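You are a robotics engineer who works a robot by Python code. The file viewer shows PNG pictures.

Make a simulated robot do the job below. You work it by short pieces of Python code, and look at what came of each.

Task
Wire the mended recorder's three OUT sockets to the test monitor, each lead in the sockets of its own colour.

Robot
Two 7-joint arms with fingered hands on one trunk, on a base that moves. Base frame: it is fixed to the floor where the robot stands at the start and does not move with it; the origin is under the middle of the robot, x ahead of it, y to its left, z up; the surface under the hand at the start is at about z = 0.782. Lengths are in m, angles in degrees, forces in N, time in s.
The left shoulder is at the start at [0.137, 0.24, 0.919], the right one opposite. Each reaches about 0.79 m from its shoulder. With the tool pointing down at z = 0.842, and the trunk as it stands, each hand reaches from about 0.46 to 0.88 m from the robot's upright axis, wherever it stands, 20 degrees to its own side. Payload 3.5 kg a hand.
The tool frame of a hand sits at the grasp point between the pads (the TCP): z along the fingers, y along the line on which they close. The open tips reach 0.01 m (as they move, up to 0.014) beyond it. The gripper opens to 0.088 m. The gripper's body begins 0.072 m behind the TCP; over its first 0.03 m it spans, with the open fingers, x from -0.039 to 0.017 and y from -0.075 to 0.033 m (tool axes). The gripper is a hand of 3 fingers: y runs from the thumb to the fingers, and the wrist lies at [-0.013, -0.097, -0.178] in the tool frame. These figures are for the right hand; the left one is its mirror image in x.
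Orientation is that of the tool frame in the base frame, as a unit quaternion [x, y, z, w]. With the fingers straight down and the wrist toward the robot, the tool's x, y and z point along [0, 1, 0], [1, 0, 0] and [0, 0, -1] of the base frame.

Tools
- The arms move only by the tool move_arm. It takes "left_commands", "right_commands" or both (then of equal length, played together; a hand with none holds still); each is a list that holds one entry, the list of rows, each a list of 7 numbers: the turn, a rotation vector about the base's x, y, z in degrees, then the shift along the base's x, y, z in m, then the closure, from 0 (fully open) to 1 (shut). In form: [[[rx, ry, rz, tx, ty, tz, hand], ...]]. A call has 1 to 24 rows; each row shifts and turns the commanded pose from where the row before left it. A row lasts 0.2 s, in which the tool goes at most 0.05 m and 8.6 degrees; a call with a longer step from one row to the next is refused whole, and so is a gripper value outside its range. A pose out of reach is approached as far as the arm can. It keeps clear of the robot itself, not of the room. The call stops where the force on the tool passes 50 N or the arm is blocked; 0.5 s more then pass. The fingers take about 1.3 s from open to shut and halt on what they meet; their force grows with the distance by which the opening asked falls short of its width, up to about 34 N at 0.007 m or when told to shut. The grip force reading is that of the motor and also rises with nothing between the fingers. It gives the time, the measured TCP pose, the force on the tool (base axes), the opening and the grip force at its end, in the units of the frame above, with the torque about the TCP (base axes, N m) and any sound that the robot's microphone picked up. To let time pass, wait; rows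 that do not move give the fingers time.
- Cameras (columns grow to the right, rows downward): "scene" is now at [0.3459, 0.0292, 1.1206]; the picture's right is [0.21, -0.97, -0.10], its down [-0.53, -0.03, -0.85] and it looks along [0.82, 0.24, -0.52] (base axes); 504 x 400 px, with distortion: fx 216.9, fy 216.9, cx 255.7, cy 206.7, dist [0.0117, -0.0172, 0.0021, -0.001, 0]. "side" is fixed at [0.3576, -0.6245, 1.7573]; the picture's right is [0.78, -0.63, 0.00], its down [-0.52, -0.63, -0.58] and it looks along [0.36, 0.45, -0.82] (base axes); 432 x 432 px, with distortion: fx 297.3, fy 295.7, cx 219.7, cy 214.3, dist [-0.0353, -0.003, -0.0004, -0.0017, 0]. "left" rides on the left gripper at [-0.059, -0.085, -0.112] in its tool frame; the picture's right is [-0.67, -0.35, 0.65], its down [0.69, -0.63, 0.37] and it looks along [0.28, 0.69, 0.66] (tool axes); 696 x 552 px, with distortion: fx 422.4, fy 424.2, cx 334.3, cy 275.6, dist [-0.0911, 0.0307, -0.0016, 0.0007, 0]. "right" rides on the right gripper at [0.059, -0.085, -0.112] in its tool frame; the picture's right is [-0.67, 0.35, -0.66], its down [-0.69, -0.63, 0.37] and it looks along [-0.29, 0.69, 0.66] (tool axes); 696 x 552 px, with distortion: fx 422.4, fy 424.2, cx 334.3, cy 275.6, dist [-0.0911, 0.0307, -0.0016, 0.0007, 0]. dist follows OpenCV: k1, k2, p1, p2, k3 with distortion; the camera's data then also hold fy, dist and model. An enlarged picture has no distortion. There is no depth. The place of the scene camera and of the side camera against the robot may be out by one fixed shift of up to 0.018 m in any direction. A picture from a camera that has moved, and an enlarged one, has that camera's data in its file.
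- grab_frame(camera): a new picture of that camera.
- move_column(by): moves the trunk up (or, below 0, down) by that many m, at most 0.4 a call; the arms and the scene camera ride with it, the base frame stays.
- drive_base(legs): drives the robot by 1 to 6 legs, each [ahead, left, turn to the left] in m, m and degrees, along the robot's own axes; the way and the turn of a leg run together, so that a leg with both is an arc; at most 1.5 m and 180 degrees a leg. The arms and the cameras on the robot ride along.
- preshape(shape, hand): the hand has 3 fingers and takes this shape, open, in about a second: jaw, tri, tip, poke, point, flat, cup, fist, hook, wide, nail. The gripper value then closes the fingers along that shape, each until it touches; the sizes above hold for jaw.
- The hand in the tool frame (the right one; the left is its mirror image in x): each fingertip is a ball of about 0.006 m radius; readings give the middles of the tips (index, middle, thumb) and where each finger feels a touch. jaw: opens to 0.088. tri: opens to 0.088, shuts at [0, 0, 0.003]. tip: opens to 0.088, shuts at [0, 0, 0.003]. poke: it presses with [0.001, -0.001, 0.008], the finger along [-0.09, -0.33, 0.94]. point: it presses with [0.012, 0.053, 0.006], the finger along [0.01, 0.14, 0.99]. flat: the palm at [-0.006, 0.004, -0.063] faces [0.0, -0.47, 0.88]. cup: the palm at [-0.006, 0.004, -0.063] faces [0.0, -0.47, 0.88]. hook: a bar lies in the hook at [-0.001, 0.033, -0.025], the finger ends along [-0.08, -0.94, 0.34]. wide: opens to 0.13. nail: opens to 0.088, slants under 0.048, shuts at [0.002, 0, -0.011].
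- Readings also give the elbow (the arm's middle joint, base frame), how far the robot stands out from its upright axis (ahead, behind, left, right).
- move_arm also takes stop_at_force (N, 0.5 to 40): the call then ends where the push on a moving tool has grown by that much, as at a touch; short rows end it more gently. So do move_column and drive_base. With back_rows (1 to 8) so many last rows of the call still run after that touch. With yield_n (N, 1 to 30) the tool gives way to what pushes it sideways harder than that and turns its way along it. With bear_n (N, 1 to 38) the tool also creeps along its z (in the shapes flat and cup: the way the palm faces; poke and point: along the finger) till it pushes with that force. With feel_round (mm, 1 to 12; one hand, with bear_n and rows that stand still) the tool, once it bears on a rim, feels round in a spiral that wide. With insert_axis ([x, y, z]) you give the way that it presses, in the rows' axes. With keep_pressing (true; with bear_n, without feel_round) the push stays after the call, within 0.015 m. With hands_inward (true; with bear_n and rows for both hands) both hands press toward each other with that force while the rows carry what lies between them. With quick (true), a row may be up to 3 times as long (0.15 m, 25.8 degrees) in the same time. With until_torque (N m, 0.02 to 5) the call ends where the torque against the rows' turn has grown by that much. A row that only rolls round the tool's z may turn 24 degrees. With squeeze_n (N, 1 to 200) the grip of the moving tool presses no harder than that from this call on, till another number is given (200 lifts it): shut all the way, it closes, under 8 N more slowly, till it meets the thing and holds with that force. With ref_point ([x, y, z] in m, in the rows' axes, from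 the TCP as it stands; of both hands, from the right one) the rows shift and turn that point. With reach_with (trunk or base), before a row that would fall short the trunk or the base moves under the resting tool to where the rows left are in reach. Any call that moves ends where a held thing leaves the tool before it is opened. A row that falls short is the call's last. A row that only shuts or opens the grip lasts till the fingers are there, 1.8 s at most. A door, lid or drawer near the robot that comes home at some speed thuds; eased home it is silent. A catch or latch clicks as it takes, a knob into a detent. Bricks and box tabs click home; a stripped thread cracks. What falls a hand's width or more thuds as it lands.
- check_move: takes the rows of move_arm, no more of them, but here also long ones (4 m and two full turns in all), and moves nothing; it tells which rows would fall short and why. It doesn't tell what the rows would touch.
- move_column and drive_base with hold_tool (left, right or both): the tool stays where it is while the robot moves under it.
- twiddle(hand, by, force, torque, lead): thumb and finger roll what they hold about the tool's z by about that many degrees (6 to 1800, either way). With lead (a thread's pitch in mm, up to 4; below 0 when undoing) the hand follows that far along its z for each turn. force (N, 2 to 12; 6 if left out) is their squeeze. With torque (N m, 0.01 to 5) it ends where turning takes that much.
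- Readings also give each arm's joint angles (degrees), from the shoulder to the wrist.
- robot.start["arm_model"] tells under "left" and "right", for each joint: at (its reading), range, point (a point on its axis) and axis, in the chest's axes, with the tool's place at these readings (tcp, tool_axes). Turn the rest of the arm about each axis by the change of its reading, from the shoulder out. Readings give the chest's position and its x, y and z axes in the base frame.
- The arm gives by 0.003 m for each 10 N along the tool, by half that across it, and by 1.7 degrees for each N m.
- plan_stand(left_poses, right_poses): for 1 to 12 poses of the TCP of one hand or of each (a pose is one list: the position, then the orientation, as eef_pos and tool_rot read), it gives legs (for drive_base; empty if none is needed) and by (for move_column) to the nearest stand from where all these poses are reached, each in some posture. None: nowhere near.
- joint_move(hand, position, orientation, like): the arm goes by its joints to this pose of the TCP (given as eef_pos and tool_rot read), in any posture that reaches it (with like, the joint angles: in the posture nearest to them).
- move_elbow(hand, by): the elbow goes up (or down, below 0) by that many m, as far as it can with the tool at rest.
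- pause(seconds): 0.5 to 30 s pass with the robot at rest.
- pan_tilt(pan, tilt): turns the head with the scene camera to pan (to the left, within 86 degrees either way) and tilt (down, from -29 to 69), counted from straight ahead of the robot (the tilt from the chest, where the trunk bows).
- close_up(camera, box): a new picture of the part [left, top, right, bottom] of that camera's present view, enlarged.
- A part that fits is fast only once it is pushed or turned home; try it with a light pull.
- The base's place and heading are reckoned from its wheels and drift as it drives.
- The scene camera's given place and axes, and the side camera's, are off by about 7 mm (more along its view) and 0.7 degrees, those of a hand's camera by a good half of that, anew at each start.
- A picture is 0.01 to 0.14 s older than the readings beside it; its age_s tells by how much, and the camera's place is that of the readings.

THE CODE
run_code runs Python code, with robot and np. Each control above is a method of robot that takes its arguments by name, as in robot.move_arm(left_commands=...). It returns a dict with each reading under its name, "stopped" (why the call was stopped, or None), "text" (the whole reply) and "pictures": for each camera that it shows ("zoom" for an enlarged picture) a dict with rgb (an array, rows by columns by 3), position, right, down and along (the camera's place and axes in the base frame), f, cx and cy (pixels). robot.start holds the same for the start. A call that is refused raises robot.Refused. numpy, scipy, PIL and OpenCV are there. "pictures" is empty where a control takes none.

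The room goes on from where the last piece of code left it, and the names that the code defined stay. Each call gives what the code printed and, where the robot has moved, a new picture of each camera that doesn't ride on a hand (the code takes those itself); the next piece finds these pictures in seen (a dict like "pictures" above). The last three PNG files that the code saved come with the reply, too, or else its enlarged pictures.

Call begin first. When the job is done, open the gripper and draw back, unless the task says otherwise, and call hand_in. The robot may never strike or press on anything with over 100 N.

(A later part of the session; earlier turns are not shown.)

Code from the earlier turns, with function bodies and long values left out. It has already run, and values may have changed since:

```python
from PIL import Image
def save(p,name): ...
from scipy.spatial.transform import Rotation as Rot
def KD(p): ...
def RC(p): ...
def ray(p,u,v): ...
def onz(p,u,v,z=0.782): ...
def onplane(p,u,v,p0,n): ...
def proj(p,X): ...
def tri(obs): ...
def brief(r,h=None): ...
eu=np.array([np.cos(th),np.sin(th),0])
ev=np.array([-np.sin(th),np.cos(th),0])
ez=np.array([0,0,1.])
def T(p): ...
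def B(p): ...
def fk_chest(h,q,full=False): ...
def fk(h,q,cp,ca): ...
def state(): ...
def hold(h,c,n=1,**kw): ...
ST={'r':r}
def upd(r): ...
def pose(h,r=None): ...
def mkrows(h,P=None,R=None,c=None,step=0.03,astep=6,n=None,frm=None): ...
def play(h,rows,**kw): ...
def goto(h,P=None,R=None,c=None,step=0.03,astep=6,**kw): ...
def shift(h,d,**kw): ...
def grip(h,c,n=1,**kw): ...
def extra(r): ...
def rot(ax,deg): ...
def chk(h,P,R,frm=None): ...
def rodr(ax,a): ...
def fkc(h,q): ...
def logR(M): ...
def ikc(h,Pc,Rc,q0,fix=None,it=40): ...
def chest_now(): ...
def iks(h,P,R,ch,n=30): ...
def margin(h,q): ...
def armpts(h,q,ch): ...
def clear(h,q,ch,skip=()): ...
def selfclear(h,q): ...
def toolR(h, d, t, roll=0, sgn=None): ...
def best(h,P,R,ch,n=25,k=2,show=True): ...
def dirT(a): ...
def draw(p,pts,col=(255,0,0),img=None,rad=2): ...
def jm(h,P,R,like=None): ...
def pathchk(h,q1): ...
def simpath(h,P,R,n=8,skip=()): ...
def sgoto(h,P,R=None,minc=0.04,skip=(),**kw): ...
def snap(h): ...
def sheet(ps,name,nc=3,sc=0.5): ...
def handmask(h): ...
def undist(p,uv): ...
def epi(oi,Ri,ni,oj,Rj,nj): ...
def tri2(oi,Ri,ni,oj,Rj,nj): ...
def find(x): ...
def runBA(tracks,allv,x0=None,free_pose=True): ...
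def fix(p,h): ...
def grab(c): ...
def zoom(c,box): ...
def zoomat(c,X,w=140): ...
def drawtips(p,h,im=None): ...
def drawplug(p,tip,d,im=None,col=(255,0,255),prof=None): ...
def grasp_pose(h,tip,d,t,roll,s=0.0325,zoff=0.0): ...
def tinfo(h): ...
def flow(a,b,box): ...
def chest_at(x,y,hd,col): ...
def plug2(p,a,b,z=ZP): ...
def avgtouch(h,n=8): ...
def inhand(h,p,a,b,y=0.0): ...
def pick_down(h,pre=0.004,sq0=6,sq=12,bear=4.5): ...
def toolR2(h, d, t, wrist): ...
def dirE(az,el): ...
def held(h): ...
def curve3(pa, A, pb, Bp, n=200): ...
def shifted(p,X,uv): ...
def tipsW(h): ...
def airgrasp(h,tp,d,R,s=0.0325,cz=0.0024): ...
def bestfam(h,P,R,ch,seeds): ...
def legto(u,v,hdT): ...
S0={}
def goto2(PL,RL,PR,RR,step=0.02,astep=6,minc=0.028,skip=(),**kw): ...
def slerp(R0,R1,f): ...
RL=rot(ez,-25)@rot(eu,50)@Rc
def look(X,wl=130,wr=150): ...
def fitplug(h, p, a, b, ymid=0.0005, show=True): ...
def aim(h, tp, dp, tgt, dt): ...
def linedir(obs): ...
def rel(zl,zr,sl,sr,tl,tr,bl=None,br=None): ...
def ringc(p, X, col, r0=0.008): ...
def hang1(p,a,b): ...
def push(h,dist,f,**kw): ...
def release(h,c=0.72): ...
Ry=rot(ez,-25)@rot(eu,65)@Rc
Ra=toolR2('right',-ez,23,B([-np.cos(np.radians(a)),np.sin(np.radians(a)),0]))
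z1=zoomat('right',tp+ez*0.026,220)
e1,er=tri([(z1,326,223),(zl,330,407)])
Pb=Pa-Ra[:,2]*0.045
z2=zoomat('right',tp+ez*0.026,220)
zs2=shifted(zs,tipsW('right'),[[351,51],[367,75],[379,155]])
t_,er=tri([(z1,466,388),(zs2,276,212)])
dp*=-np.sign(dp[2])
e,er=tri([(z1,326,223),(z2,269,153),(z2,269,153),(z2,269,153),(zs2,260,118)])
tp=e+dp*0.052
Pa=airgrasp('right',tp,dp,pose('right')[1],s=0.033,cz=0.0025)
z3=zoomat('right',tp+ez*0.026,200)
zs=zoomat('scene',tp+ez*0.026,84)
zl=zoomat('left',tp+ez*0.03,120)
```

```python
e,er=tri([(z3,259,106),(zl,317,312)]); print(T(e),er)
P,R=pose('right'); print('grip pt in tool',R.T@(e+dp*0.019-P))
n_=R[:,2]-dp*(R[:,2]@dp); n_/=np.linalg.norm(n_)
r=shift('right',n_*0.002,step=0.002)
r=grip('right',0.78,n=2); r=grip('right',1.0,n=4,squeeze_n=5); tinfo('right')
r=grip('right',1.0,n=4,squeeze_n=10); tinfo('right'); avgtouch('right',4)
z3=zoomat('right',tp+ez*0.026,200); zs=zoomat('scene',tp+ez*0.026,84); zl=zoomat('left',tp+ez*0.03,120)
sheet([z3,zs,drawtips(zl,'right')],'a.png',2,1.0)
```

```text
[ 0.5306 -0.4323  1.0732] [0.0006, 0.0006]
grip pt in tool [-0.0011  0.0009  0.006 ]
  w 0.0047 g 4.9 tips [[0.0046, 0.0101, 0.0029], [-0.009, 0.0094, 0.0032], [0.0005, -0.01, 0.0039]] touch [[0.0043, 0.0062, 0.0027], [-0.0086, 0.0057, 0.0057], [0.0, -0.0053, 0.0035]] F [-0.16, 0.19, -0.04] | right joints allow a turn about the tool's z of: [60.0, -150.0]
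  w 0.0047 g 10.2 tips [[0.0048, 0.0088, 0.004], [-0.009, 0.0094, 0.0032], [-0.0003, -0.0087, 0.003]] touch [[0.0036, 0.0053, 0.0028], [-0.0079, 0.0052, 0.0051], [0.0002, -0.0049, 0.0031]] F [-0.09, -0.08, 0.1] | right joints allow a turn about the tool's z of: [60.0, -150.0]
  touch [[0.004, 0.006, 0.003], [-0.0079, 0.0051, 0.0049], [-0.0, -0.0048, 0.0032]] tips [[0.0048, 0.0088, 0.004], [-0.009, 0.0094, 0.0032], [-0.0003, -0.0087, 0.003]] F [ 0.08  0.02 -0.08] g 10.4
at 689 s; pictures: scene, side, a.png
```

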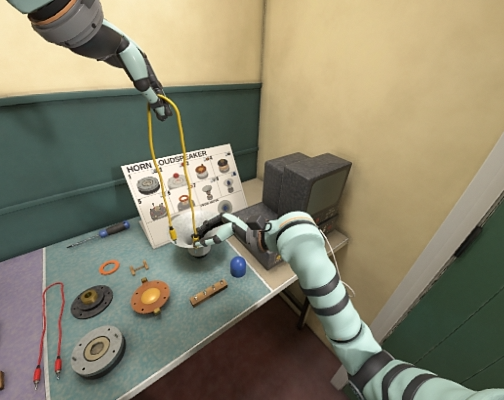

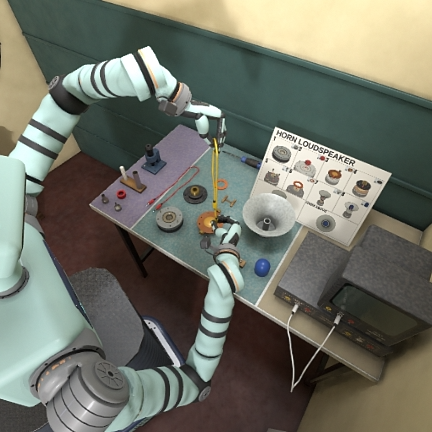

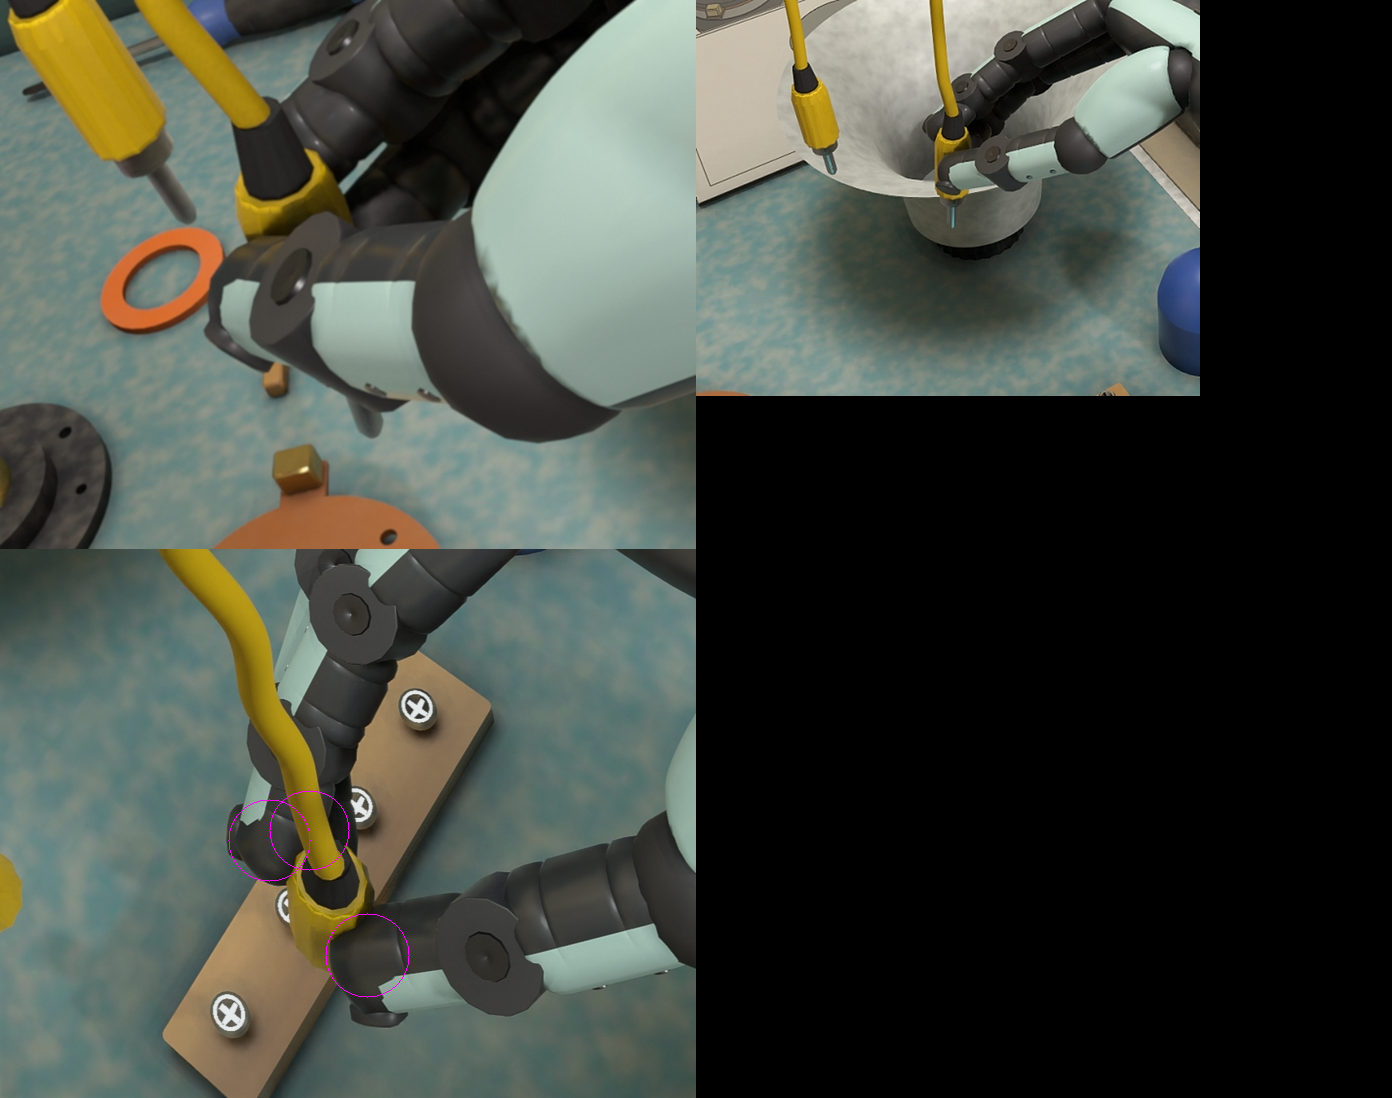

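```python
RO=toolR('right',eu,32,-15); R0=pose('right')[1]
r=goto2(B([0.41,-0.46,1.24]),slerp(Ry,RL,0.5),B([0.43,-0.53,1.05]),slerp(R0,RO,0.4),step=0.012,astep=4); tinfo('right')
if r is not None and held('right'):
    r=goto2(B([0.405,-0.56,1.03]),RL,B([0.45,-0.67,0.91]),slerp(R0,RO,0.9),step=0.012,astep=4); tinfo('right')
brief(ST['r'])
upd(robot.pan_tilt(pan=-30,tilt=42))
```

```text
w 0.0026 g 10.3 tips [[0.0048, 0.0088, 0.004], [-0.0087, 0.008, 0.0032], [-0.0003, -0.0087, 0.003]] touch [[0.0045, 0.0065, 0.0026], [-0.0073, 0.004, 0.0047], [0.0016, -0.0045, 0.0041]] F [0.0, -0.9, 0.7] | left joints allow a turn about the tool's z of: [150.0, -70.0] | right joints allow a turn about the tool's z of: [100.0, -70.0]
  w 0.0025 g 10.3 tips [[0.0048, 0.0088, 0.004], [-0.0084, 0.0088, 0.0043], [-0.0003, -0.0087, 0.003]] touch [[0.0042, 0.0067, 0.0027], [-0.0067, 0.0053, 0.006], [-0.0005, -0.0053, 0.0035]] F [-0.4, 0.2, 0.1] | left joints allow a turn about the tool's z of: [360.0, -30.0] | right joints allow a turn about the tool's z of: [90.0, -120.0]
t=697.2 stopped=None base=[0.1492, -0.2226, -0.4] chest=[0.1584, -0.2245, 1.174] travel=[-0.25, 0.204]
 left: pos=[0.5561, -0.4115, 1.0303] q=[0.704, 0.624, -0.254, 0.226] F=[0.5, 0.3, -0.5] w=0.0 g=19.8 j=[93.0, 23.6, -76.5, 110.2, 59.0, -74.8, 147.0] elb=[0.5209, 0.0061, 1.1767]
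 right: pos=[0.6328, -0.5015, 0.9075] q=[-0.095, 0.97, -0.025, 0.223] F=[-0.4, 0.2, 0.1] w=0.0025 g=10.3 j=[26.2, 34.9, 5.0, 103.6, 109.9, -118.4, -46.6] elb=[0.3274, -0.6245, 0.9513]
at 699 s; pictures: scene, side
```

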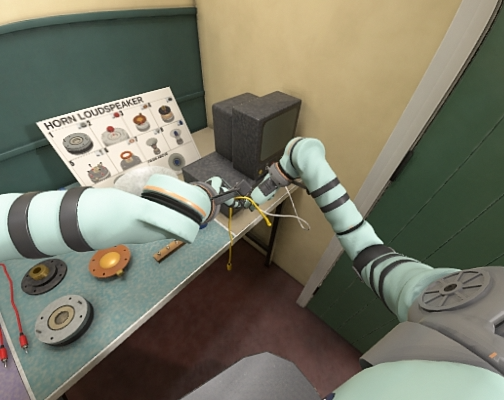

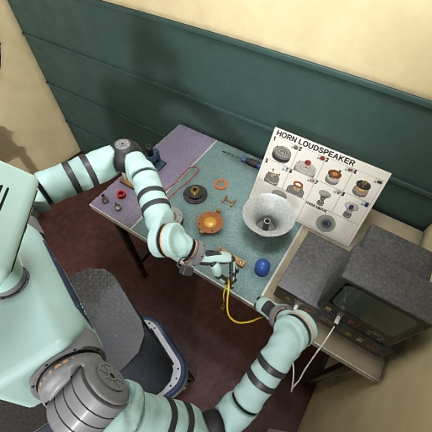

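```python
r=goto2(B([0.415,-0.582,0.91]),RL,B([0.475,-0.703,0.838]),RO,step=0.012,astep=4); tinfo('right')
upd(robot.pause(seconds=0.5))
zl,zr=look(B([0.51,-0.7045,0.83]),150,200)
print(proj(zl,S0['oy']),proj(zr,S0['oy']))
```

```text
w 0.0025 g 9.7 tips [[0.0048, 0.0088, 0.004], [-0.0084, 0.0088, 0.0043], [-0.0003, -0.0087, 0.003]] touch [[0.0042, 0.0059, 0.003], [-0.007, 0.0051, 0.0065], [-0.0002, -0.0049, 0.0033]] F [0.6, -0.5, 0.0] | left joints allow a turn about the tool's z of: [180.0, -60.0] | right joints allow a turn about the tool's z of: [90.0, -120.0]
[218.3519 221.7166] [377.6302 388.3907]
at 704 s; pictures: scene, side, a.png, b.png
```

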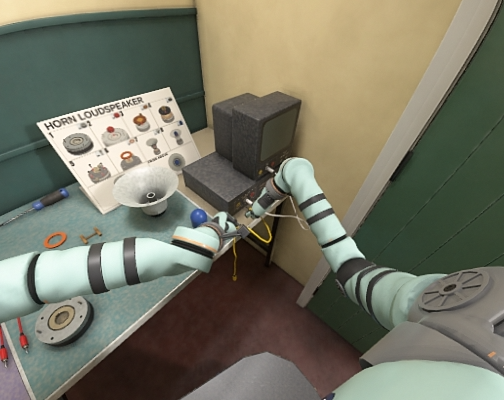

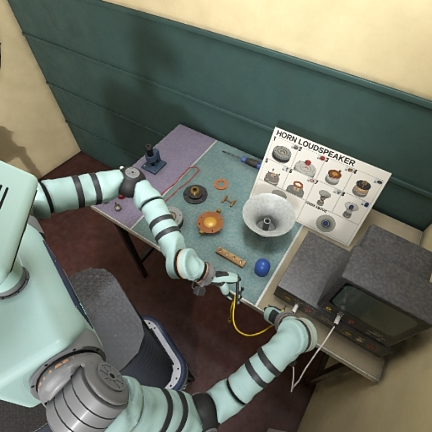

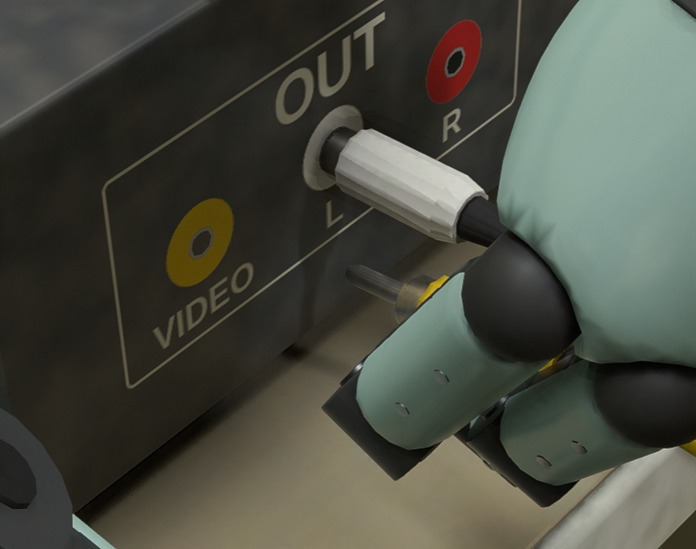

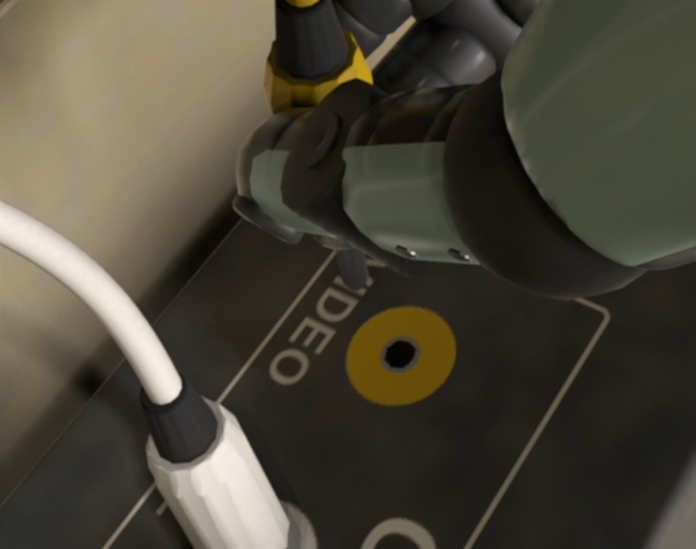

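```python
zl,zr=look(B([0.50,-0.7045,0.833]),110,200)
Xs=tri([(zl,*ringc(zl,S0['oy']+B([0,0.003,-0.003]),'y')),(zr,*ringc(zr,S0['oy']+B([0,0.003,0.003]),'y'))]); print(T(Xs[0]),Xs[1])
```

```text
[ 0.5342 -0.6998  0.8275] [0.0016, 0.0016]
at 704 s; pictures: a.png, b.png
```

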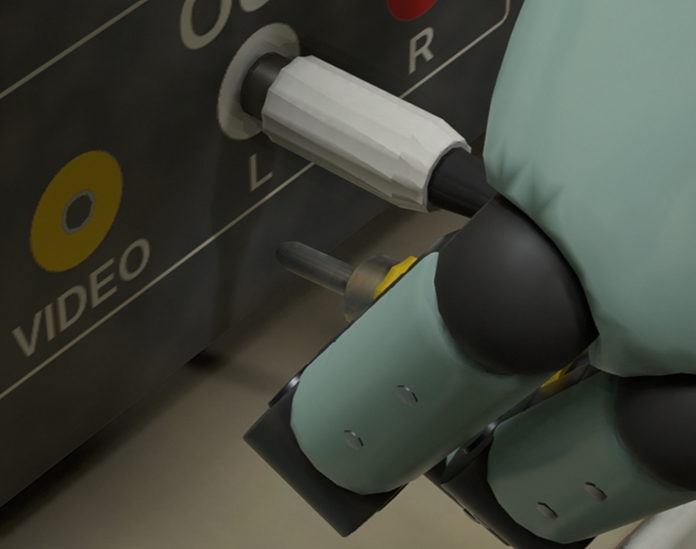

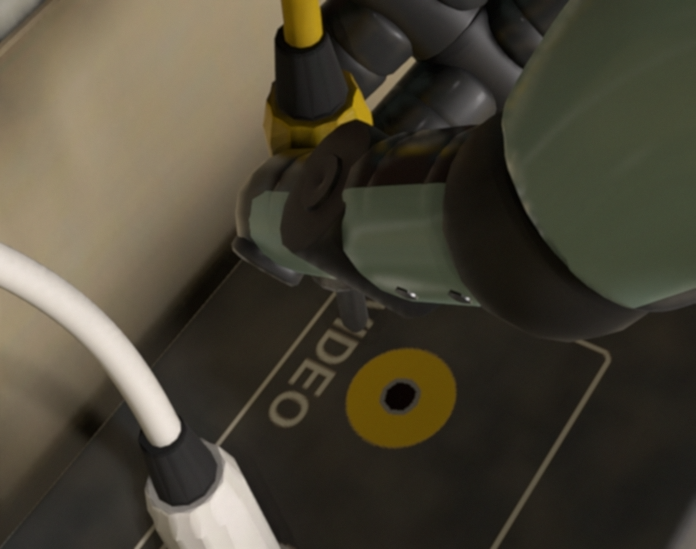

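```python
Xs,Xt,d=rel(zl,zr,(78,211),(400,396),(279,251),(356,327),(352,282),(303,40))
tp,dp=fitplug('right',zr,(356,327),(303,40))
P,R=pose('right'); print('tip in tool',R.T@(Xt-P),'dir tool',R.T@d)
sheet([drawplug(zl,Xt,d),drawplug(zr,Xt,d),drawplug(zl,tp,dp),drawplug(zr,tp,dp)],'a.png',2,1.0)
```

```text
socket [ 0.5379 -0.6988  0.8269] [0.0003, 0.0003] tip [ 0.511  -0.7052  0.831 ] [0.0004, 0.0004] tip->socket mm [26.84  6.31 -4.08]
  dir [ 0.9908 -0.0181 -0.1343]
  tool: tip [-0.0275  0.0006  0.0269] grip pt [-0.0021  0.0005  0.0058] t 39.7 yaw 0.2 | table: tip [ 0.5122 -0.7048  0.8307] dir [ 0.9919 -0.0294 -0.1233]
tip in tool [-0.0266  0.0002  0.0261] dir tool [-0.7641  0.0179  0.6448]
at 704 s; pictures: a.png
```

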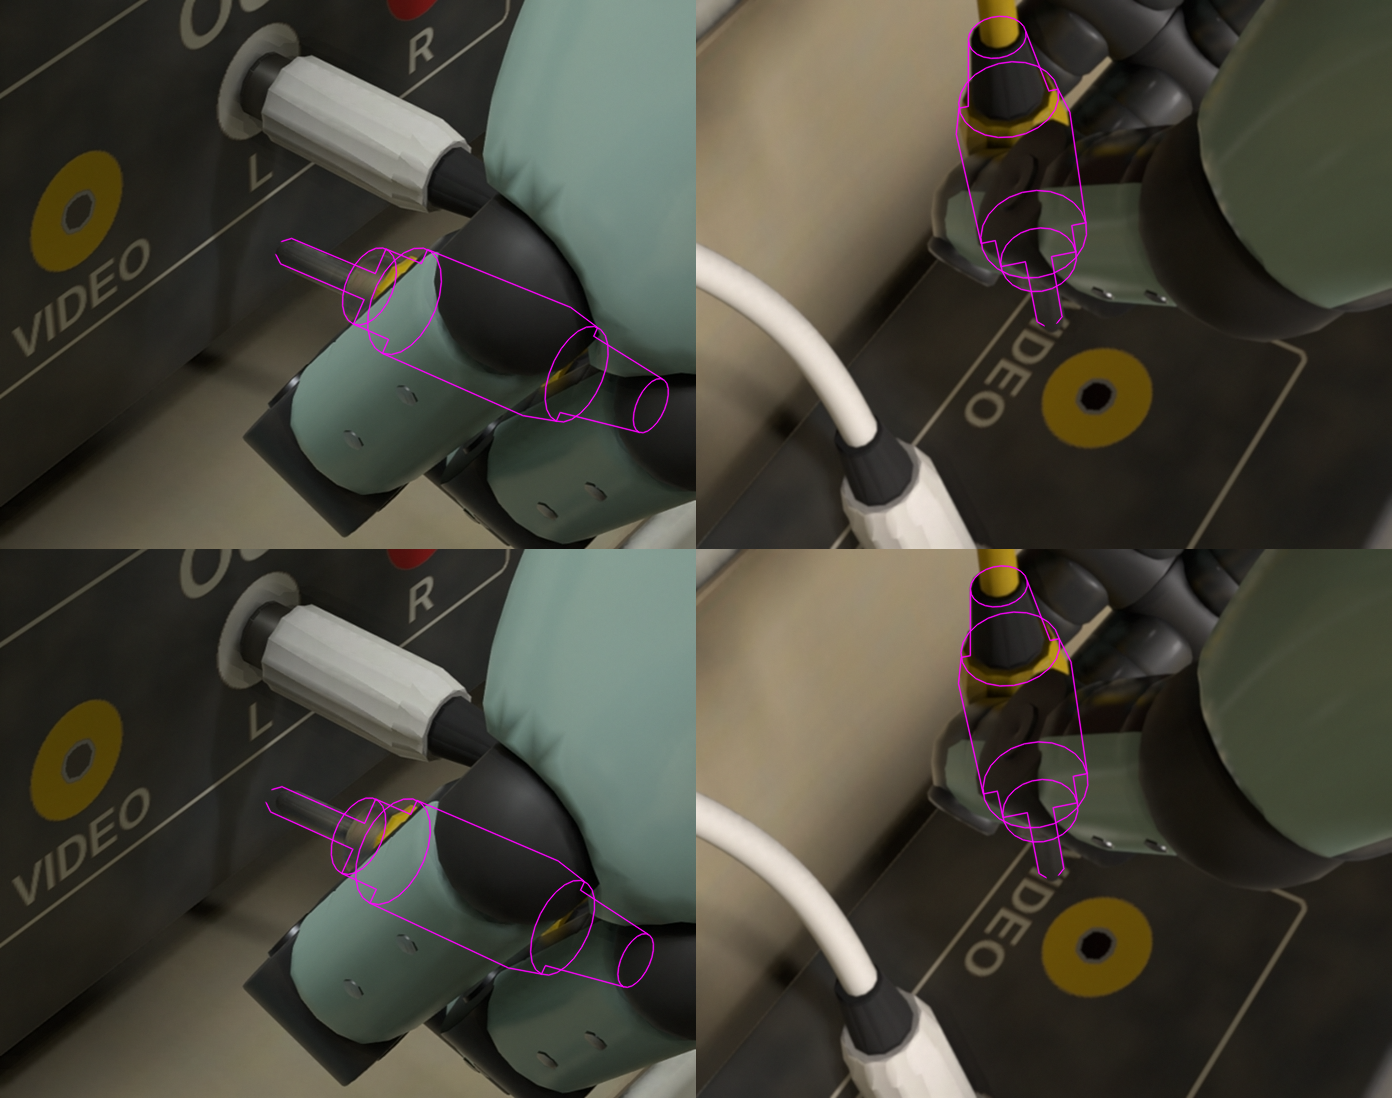

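```python
S0['oy']=Xs.copy()
dm=(d+dp)/np.linalg.norm(d+dp)
Pn,Rn=aim('right',Xt,dm,Xs-eu*0.012,eu)
r=goto('right',Pn,Rn,step=0.004,astep=2); tinfo('right')
r=shift('right',eu*0.007,step=0.002)
upd(robot.pause(seconds=0.5))
zl,zr=look(Xs-eu*0.015,90,170)
```

```text
w 0.0024 g 9.6 tips [[0.0048, 0.0088, 0.004], [-0.0084, 0.0088, 0.0043], [-0.0003, -0.0087, 0.003]] touch [[0.0035, 0.0065, 0.0031], [-0.0068, 0.0047, 0.0054], [0.0002, -0.005, 0.0027]] F [0.0, 0.1, -0.6] | right joints allow a turn about the tool's z of: [80.0, -110.0]
at 707 s; pictures: scene, side, a.png, b.png
```

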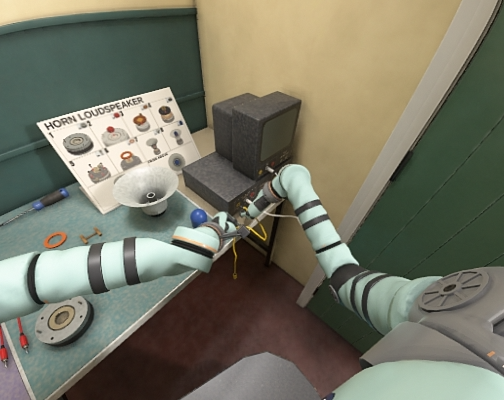

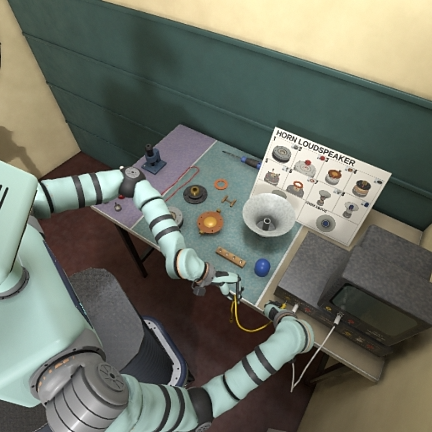

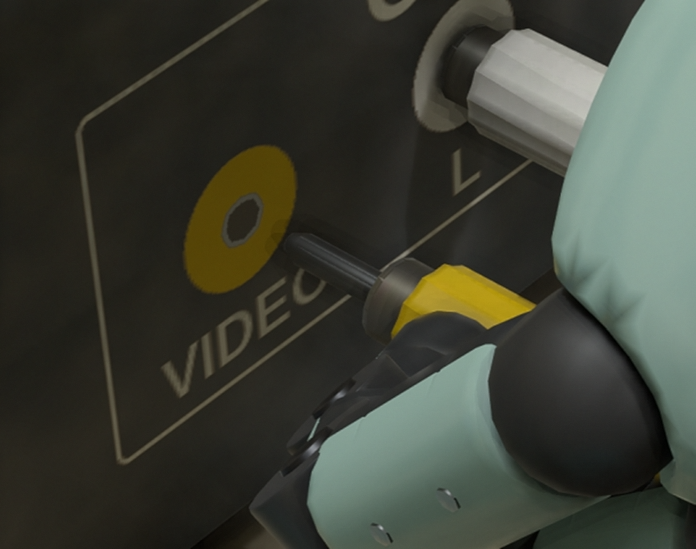

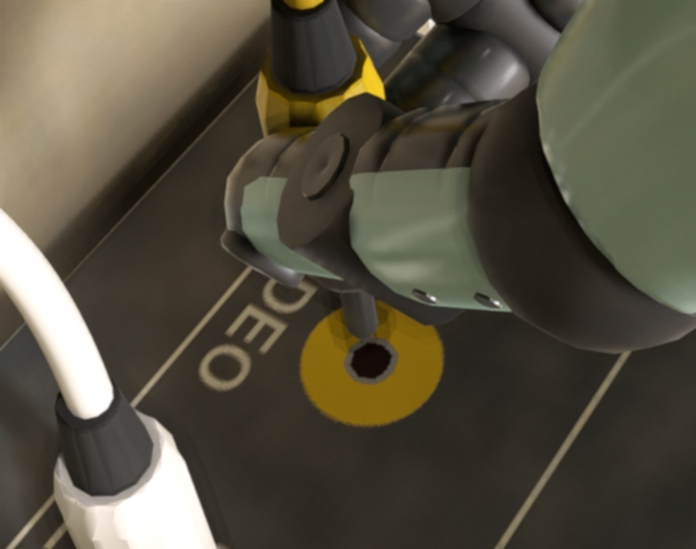

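```python
Xs,Xt,d=rel(zl,zr,(242,220),(371,361),(286,243),(364,334),(378,286),(303,-3))
```

```text
socket [ 0.5381 -0.699   0.827 ] [0.0006, 0.0006] tip [ 0.5324 -0.6993  0.827 ] [0.0007, 0.0007] tip->socket mm [5.71 0.3  0.02]
  dir [ 0.9981  0.0403 -0.0472]
at 707 s; pictures: none, as the robot has not moved
```

```python
r=shift('right',ev*0.0003+eu*0.002,step=0.002)
s=push('right',0.018,3.5); tinfo('right')
zl,zr=look(Xs-eu*0.015,90,170)
```

```text
STOPPED stopped in row 11 (right hand): the force on the tool changed by as much as was asked; the commanded pose now lies on the row's line, as far along as the tool got
  moved [ 8.4  0.3 -1.5] F [-1.3  0.5  0.4] g 10.2  []
  w 0.0025 g 10.0 tips [[0.0048, 0.0088, 0.004], [-0.0084, 0.0088, 0.0043], [-0.0003, -0.0087, 0.003]] touch [[0.0033, 0.0059, 0.0029], [-0.0084, 0.0046, 0.0066], [0.0013, -0.0052, 0.0034]] F [-1.36, 0.1, 0.41] |
at 711 s; pictures: scene, side, a.png, b.png
```

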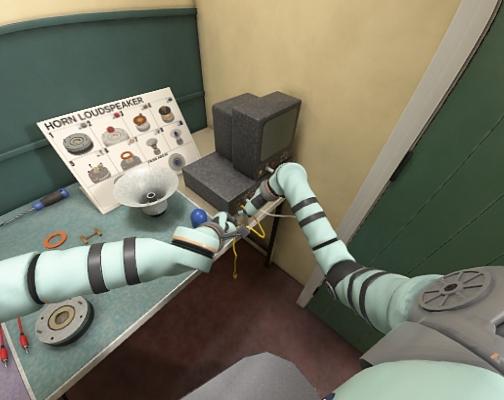

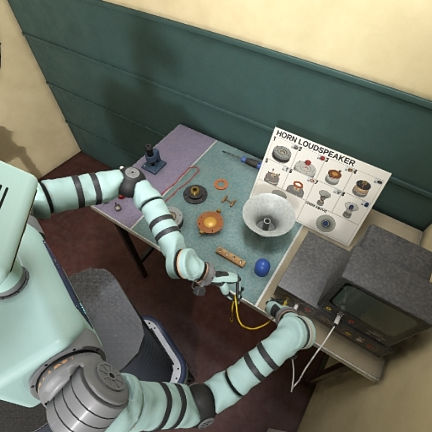

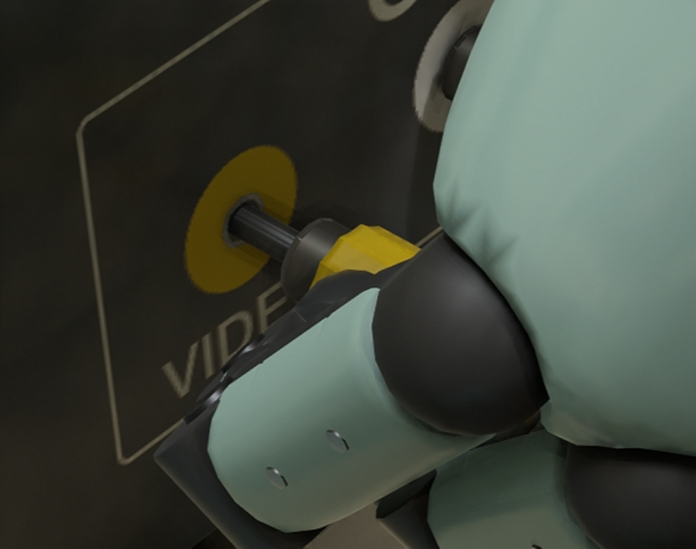

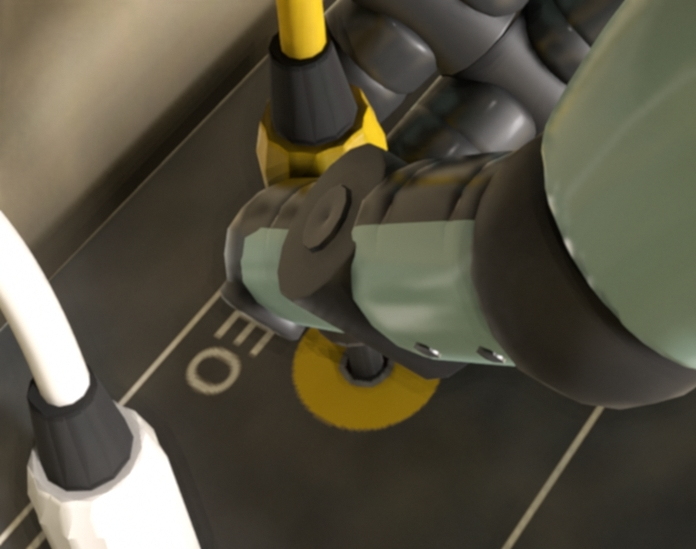

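```python
s=push('right',0.012,7,squeeze_n=13); tinfo('right')
zl,zr=look(Xs-eu*0.015,90,170)
```

```text
STOPPED stopped in row 9 (right hand): the force on the tool changed by as much as was asked; the commanded pose now lies on the row's line, as far along as the tool got
  moved [5.6 0.7 0. ] F [-3.4  0.2  0.2] g 13.2  []
  w 0.0035 g 12.9 tips [[0.0048, 0.0085, 0.0034], [-0.009, 0.0078, 0.0036], [-0.0003, -0.0087, 0.003]] touch [[0.004, 0.006, 0.0033], [-0.0089, 0.0059, 0.0077], [0.0011, -0.0044, 0.0023]] F [-3.31, -0.89, 0.19] |
at 714 s; pictures: scene, side, a.png, b.png
```

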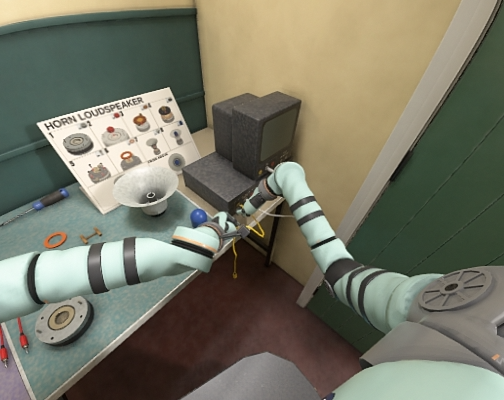

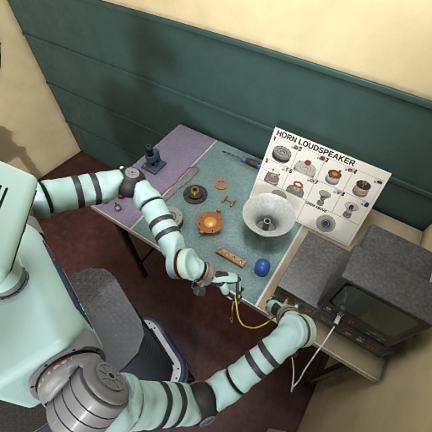

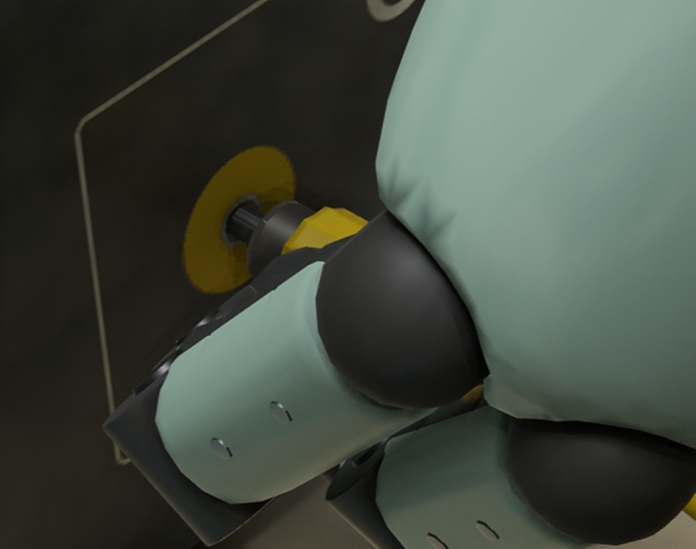

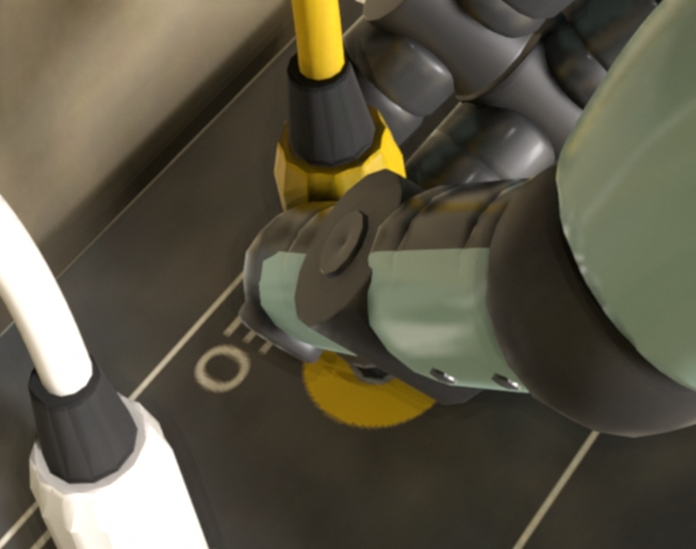

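```python
r=grip('right',1.0,n=3,squeeze_n=20); tinfo('right')
s=push('right',0.012,15); tinfo('right')
zl,zr=look(Xs-eu*0.015,90,170)
```

```text
w 0.0028 g 19.9 tips [[0.0091, 0.0081, 0.0043], [-0.0098, 0.0076, 0.004], [-0.0001, -0.0084, 0.0027]] touch [[0.0083, 0.0048, 0.0036], [-0.0067, 0.0058, 0.0092], [0.001, -0.0054, 0.0029]] F [-2.06, -1.17, 0.59] | right joints allow a turn about the tool's z of: [80.0, -110.0]
STOPPED stopped in row 13 (right hand): the force on the tool changed by as much as was asked; the commanded pose now lies on the row's line, as far along as the tool got
  moved [ 4.3  0.1 -1. ] F [-6.5  0.9  1.2] g 19.6 SNAP ['heard: snap']
  w 0.0033 g 19.9 tips [[0.0041, 0.0093, 0.004], [-0.01, 0.0075, 0.0026], [-0.0001, -0.0084, 0.0027]] touch [[0.0036, 0.0063, 0.0032], [-0.0068, 0.0072, 0.0088], [0.0, -0.0031, 0.0031]] F [-6.47, -1.1, 1.15] |
at 718 s; pictures: scene, side, a.png, b.png
```

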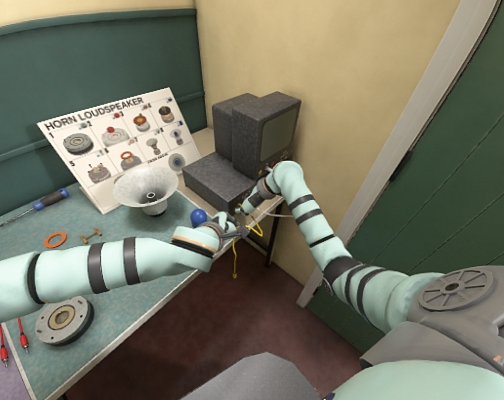

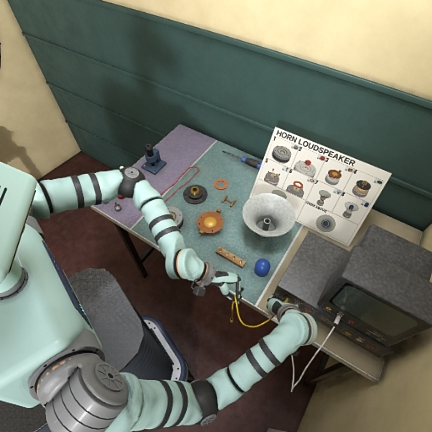

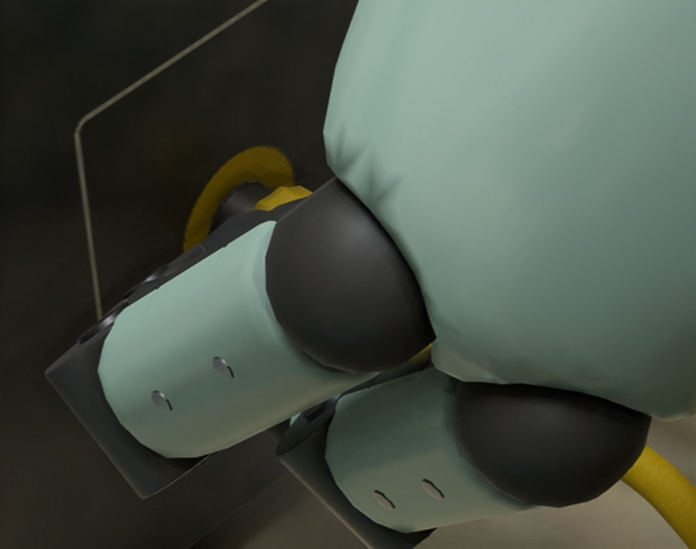

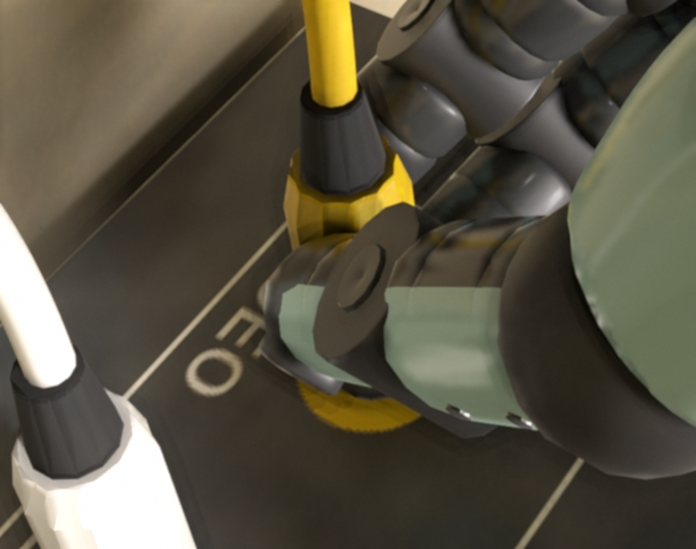

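```python
release('right',0.74)
r=shift('right',B([-0.01,0,0.03]),step=0.01)
zl=zoomat('left',Xs-eu*0.015-ev*0.017,130); zr=zoomat('right',Xs-eu*0.015,200); save(zl,'a.png'); save(zr,'b.png')
pl=grab('left'); save(pl,'c.png'); brief(ST['r'])
```

```text
w 0.0207 g 0.1 tips [[0.0053, 0.0176, 0.0039], [-0.0093, 0.0174, 0.0039], [0.0005, -0.0177, 0.0034]] touch None F [-0.55, 0.28, 0.12] | right joints allow a turn about the tool's z of: [80.0, -110.0]
t=722.9 stopped=None base=[0.1492, -0.2226, -0.4] chest=[0.1567, -0.2256, 1.1735] travel=[-0.25, 0.204]
 left: pos=[0.5748, -0.426, 0.9076] q=[0.706, 0.62, -0.257, 0.227] F=[-0.2, 0.1, -0.1] w=0.0 g=20.0 j=[79.8, 16.3, -84.6, 97.3, 38.9, -62.9, 143.5] elb=[0.5065, -0.0102, 1.0927]
 right: pos=[0.6746, -0.5102, 0.8827] q=[-0.185, 0.915, -0.071, 0.352] F=[0.7, 0.4, -0.2] w=0.0207 g=0.0 j=[25.9, 26.3, 9.7, 98.7, 95.7, -113.6, -76.4] elb=[0.3286, -0.5915, 0.928]
at 723 s; pictures: scene, side, a.png, b.png, c.png
```

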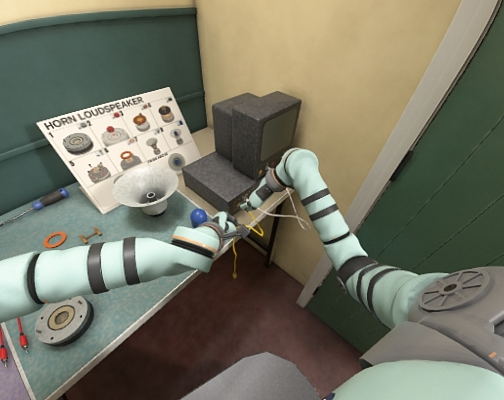

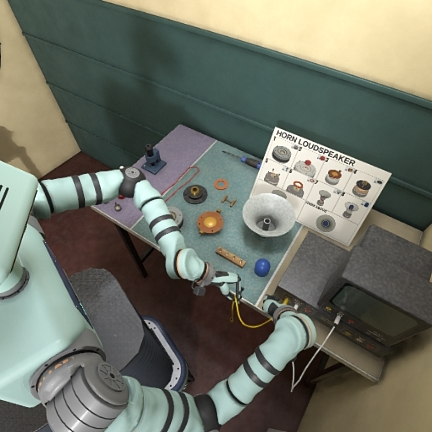

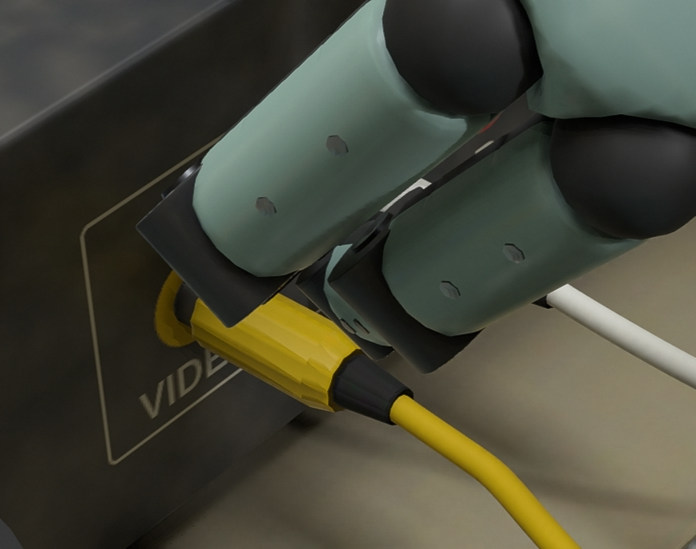

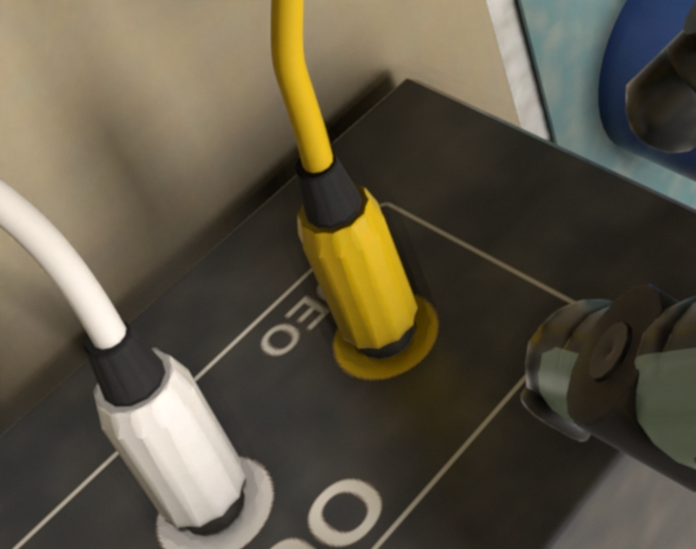

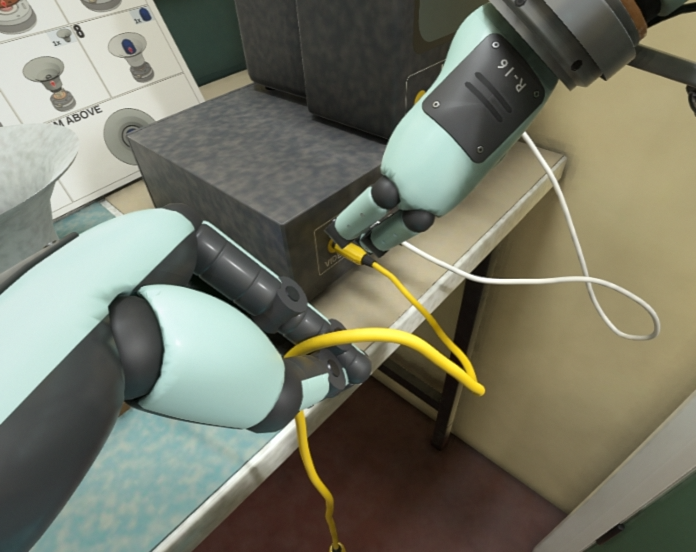

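```python
WL=np.array([[0.499,-0.736,0.829],[0.465,-0.741,0.822],[0.437,-0.762,0.809],[0.404,-0.784,0.812],[0.37,-0.805,0.817],[0.344,-0.821,0.803],[0.324,-0.834,0.772],[0.343,-0.84,0.743],[0.37,-0.845,0.755],[0.397,-0.841,0.798],[0.426,-0.84,0.848],[0.453,-0.843,0.874],[0.505,-0.845,0.9]])
def dens(A,n=6): return np.vstack([np.linspace(A[i],A[i+1],n,endpoint=False) for i in range(len(A)-1)]+[A[-1:]])
```

```text
at 723 s; pictures: none, as the robot has not moved
```

```python
def simway(h,way,cords=(),n=6,q=None,start=None):
    P0,R0=pose(h) if start is None else start
    q=np.array(ST['r'][h+'_joint angles']) if q is None else q; ch=chest_now(); cp,C=ch
    for P,R in way:
        rv=Rot.from_matrix(R@R0.T).as_rotvec(); w=(9,); m=999; cd=[9]*len(cords)
        for f in np.linspace(0,1,n+1)[1:]:
            Pf=P0+(P-P0)*f; Rf=Rot.from_rotvec(rv*f).as_matrix()@R0
            q=ikc(h,C.T@(Pf-cp),C.T@Rf,q)
            if q is None: print('   no ik',T(P)); return
            c=clear(h,q,ch); m=min(m,margin(h,q).min())
            if c[0]<w[0]: w=c
            L,_=armpts(h,q,ch); L=L+[(Pf+Rf@np.array([0,0.03,-0.005]),0.012),(Pf+Rf@np.array([0,-0.025,-0.005]),0.008)]
            for k,cc in enumerate(cords):
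                cd[k]=min(cd[k],min(np.linalg.norm(cc-T(p),axis=1).min()-rr for p,rr in L))
        print('  ',np.round(T(P),3),w,'margin',round(m),np.round(q),'cords',np.round(cd,3)); P0,R0=P,R
YS=np.array([[0.499,-0.699,0.827],[0.46,-0.70,0.83],[0.42,-0.69,0.87],[0.385,-0.675,0.94],[0.375,-0.66,1.0]])
def RaF(a,t=23): return toolR2('right',-ez,t,B([-np.cos(np.radians(a)),np.sin(np.radians(a)),0]))
R0=pose('right')[1]; tp=B([0.405,-0.622,0.73])
for a in (30,45,60,75):
    Ra=RaF(a); Pa=airgrasp('right',tp,-ez,Ra,s=0.033,cz=0.003)
    print(a); simway('right',[(B([0.42,-0.76,0.97]),R0),(B([0.33,-0.73,0.94]),slerp(R0,Ra,0.5)),(Pa-Ra[:,2]*0.08+ez*0.07,Ra),(Pa-Ra[:,2]*0.08,Ra),(Pa,Ra)],[dens(WL),dens(YS)])
```

```text
30
   [ 0.42 -0.76  0.97] (np.float64(0.055), 'door', 8) margin 41 [  24.   44.   17.  103.  119. -121.  -67.] cords [0.075 0.025]
   [ 0.33 -0.73  0.94] (np.float64(-0.002), 'door', 9) margin 31 [  2.  45.  25. 103. 133. -99. -21.] cords [0.121 0.035]
   [ 0.367 -0.688  0.867] (np.float64(0.002), 'door', 9) margin 33 [ -7.  30.  17. 104. 111. -63.  27.] cords [0.07  0.021]
   [ 0.367 -0.688  0.797] (np.float64(0.067), 'door', 9) margin 42 [ -5.  24.  16.  91. 113. -65.  12.] cords [0.037 0.024]
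   [ 0.404 -0.624  0.765] (np.float64(0.053), 'table', 13) margin 38 [ -3.  15.  11.  90. 103. -59.   9.] cords [0.043 0.056]
45
   [ 0.42 -0.76  0.97] (np.float64(0.055), 'door', 8) margin 41 [  24.   44.   17.  103.  119. -121.  -67.] cords [0.075 0.025]
   [ 0.33 -0.73  0.94] (np.float64(0.007), 'door', 9) margin 36 [ -1.  38.  30. 108. 127. -94. -21.] cords [0.12  0.037]
   [ 0.351 -0.676  0.867] (np.float64(0.023), 'door', 9) margin 27 [-13.  13.  23. 117.  90. -60.  36.] cords [0.088 0.032]
   [ 0.351 -0.676  0.797] (np.float64(0.123), 'table', 13) margin 29 [-12.   9.  23. 104.  96. -58.  18.] cords [0.065 0.041]
   [ 0.403 -0.624  0.765] (np.float64(0.067), 'table', 13) margin 23 [ -7.   0.  18.  99.  86. -53.  13.] cords [0.068 0.068]
60
   [ 0.42 -0.76  0.97] (np.float64(0.055), 'door', 8) margin 41 [  24.   44.   17.  103.  119. -121.  -67.] cords [0.075 0.025]
   [ 0.33 -0.73  0.94] (np.float64(0.014), 'door', 9) margin 32 [ -2.  29.  35. 112. 121. -90. -23.] cords [0.12  0.038]
   [ 0.339 -0.66   0.867] (np.float64(0.049), 'door', 9) margin 13 [-15. -10.  28. 127.  72. -62.  37.] cords [0.111 0.037]
   [ 0.339 -0.66   0.797] (np.float64(0.147), 'table', 13) margin 12 [-15. -11.  28. 113.  80. -54.  19.] cords [0.096 0.057]
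   [ 0.403 -0.623  0.765] (np.float64(0.08), 'table', 13) margin 6 [ -8. -17.  25. 104.  72. -47.  11.] cords [0.096 0.078]
75
   [ 0.42 -0.76  0.97] (np.float64(0.055), 'door', 8) margin 41 [  24.   44.   17.  103.  119. -121.  -67.] cords [0.075 0.025]
   [ 0.33 -0.73  0.94] (np.float64(0.057), 'door', 15) margin 3 [   2.   26.   17.  141.   77. -137. -137.] cords [0.122 0.036]
   no ik [ 0.3317 -0.6417  0.8665]
at 723 s; pictures: none, as the robot has not moved
```

```python
Ra=RaF(48); Pa=airgrasp('right',tp,-ez,Ra,s=0.033,cz=0.003)
Rm=rot(ez,35)@R0
for way in ([(B([0.43,-0.73,0.96]),R0),(B([0.36,-0.70,0.94]),slerp(R0,Ra,0.5)),(Pa-Ra[:,2]*0.075+ez*0.07,Ra),(Pa-Ra[:,2]*0.075,Ra),(Pa,Ra)],
            [(B([0.43,-0.73,0.96]),R0),(B([0.35,-0.71,0.94]),rot(eu,-15)@R0),(B([0.34,-0.68,0.88]),slerp(R0,Ra,0.45)),(Pa-Ra[:,2]*0.075+ez*0.02,Ra),(Pa,Ra)],
            [(B([0.43,-0.73,0.96]),R0),(B([0.35,-0.71,0.93]),R0),(B([0.34,-0.68,0.85]),R0),(Pa-Ra[:,2]*0.075,Ra),(Pa,Ra)]):
    print(); simway('right',way,[dens(WL),dens(YS)])
```

```text
[ 0.43 -0.73  0.96] (np.float64(0.083), 'door', 8) margin 38 [  24.   41.   14.  106.  115. -120.  -65.] cords [0.074 0.018]
   [ 0.36 -0.7   0.94] (np.float64(0.039), 'door', 9) margin 32 [  3.  32.  28. 112. 119. -92. -17.] cords [0.128 0.008]
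   [ 0.352 -0.67   0.865] (np.float64(0.053), 'door', 9) margin 25 [-12.   5.  26. 119.  85. -65.  37.] cords [0.093 0.007]
   [ 0.352 -0.67   0.795] (np.float64(0.124), 'table', 13) margin 24 [-11.   1.  26. 106.  91. -61.  19.] cords [0.072 0.041]
   [ 0.403 -0.624  0.765] (np.float64(0.07), 'table', 13) margin 17 [ -6.  -6.  23. 100.  82. -55.  13.] cords [0.074 0.07 ]

   [ 0.43 -0.73  0.96] (np.float64(0.083), 'door', 8) margin 38 [  24.   41.   14.  106.  115. -120.  -65.] cords [0.074 0.018]
   [ 0.35 -0.71  0.94] (np.float64(0.089), 'door', 15) margin 15 [   8.   40.   17.  129.  106. -122.  -64.] cords [0.13  0.001]
   [ 0.34 -0.68  0.88] (np.float64(0.064), 'door', 9) margin 18 [ -1.  24.  27. 112. 116. -97. -31.] cords [0.123 0.025]
   [ 0.352 -0.67   0.815] (np.float64(0.067), 'door', 9) margin 22 [-10.  -1.  29. 110.  89. -66.  24.] cords [0.073 0.029]
   [ 0.403 -0.624  0.765] (np.float64(0.07), 'table', 13) margin 14 [ -5.  -9.  26. 100.  82. -59.  12.] cords [0.074 0.062]

   [ 0.43 -0.73  0.96] (np.float64(0.083), 'door', 8) margin 38 [  24.   41.   14.  106.  115. -120.  -65.] cords [0.074 0.018]
   [ 0.35 -0.71  0.93] (np.float64(0.081), 'door', 9) margin 23 [   7.   38.   21.  121.  117. -119.  -67.] cords [0.128 0.003]
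   [ 0.34 -0.68  0.85] (np.float64(0.092), 'door', 9) margin 23 [   1.   23.   20.  121.  103. -118.  -79.] cords [0.106 0.036]
   [ 0.352 -0.67   0.795] (np.float64(0.069), 'door', 9) margin 20 [ -9.  -3.  32. 106.  90. -67.  19.] cords [0.072 0.043]
   [ 0.403 -0.624  0.765] (np.float64(0.07), 'table', 13) margin 12 [ -4. -11.  28. 100.  82. -61.  12.] cords [0.074 0.07 ]
at 723 s; pictures: none, as the robot has not moved
```

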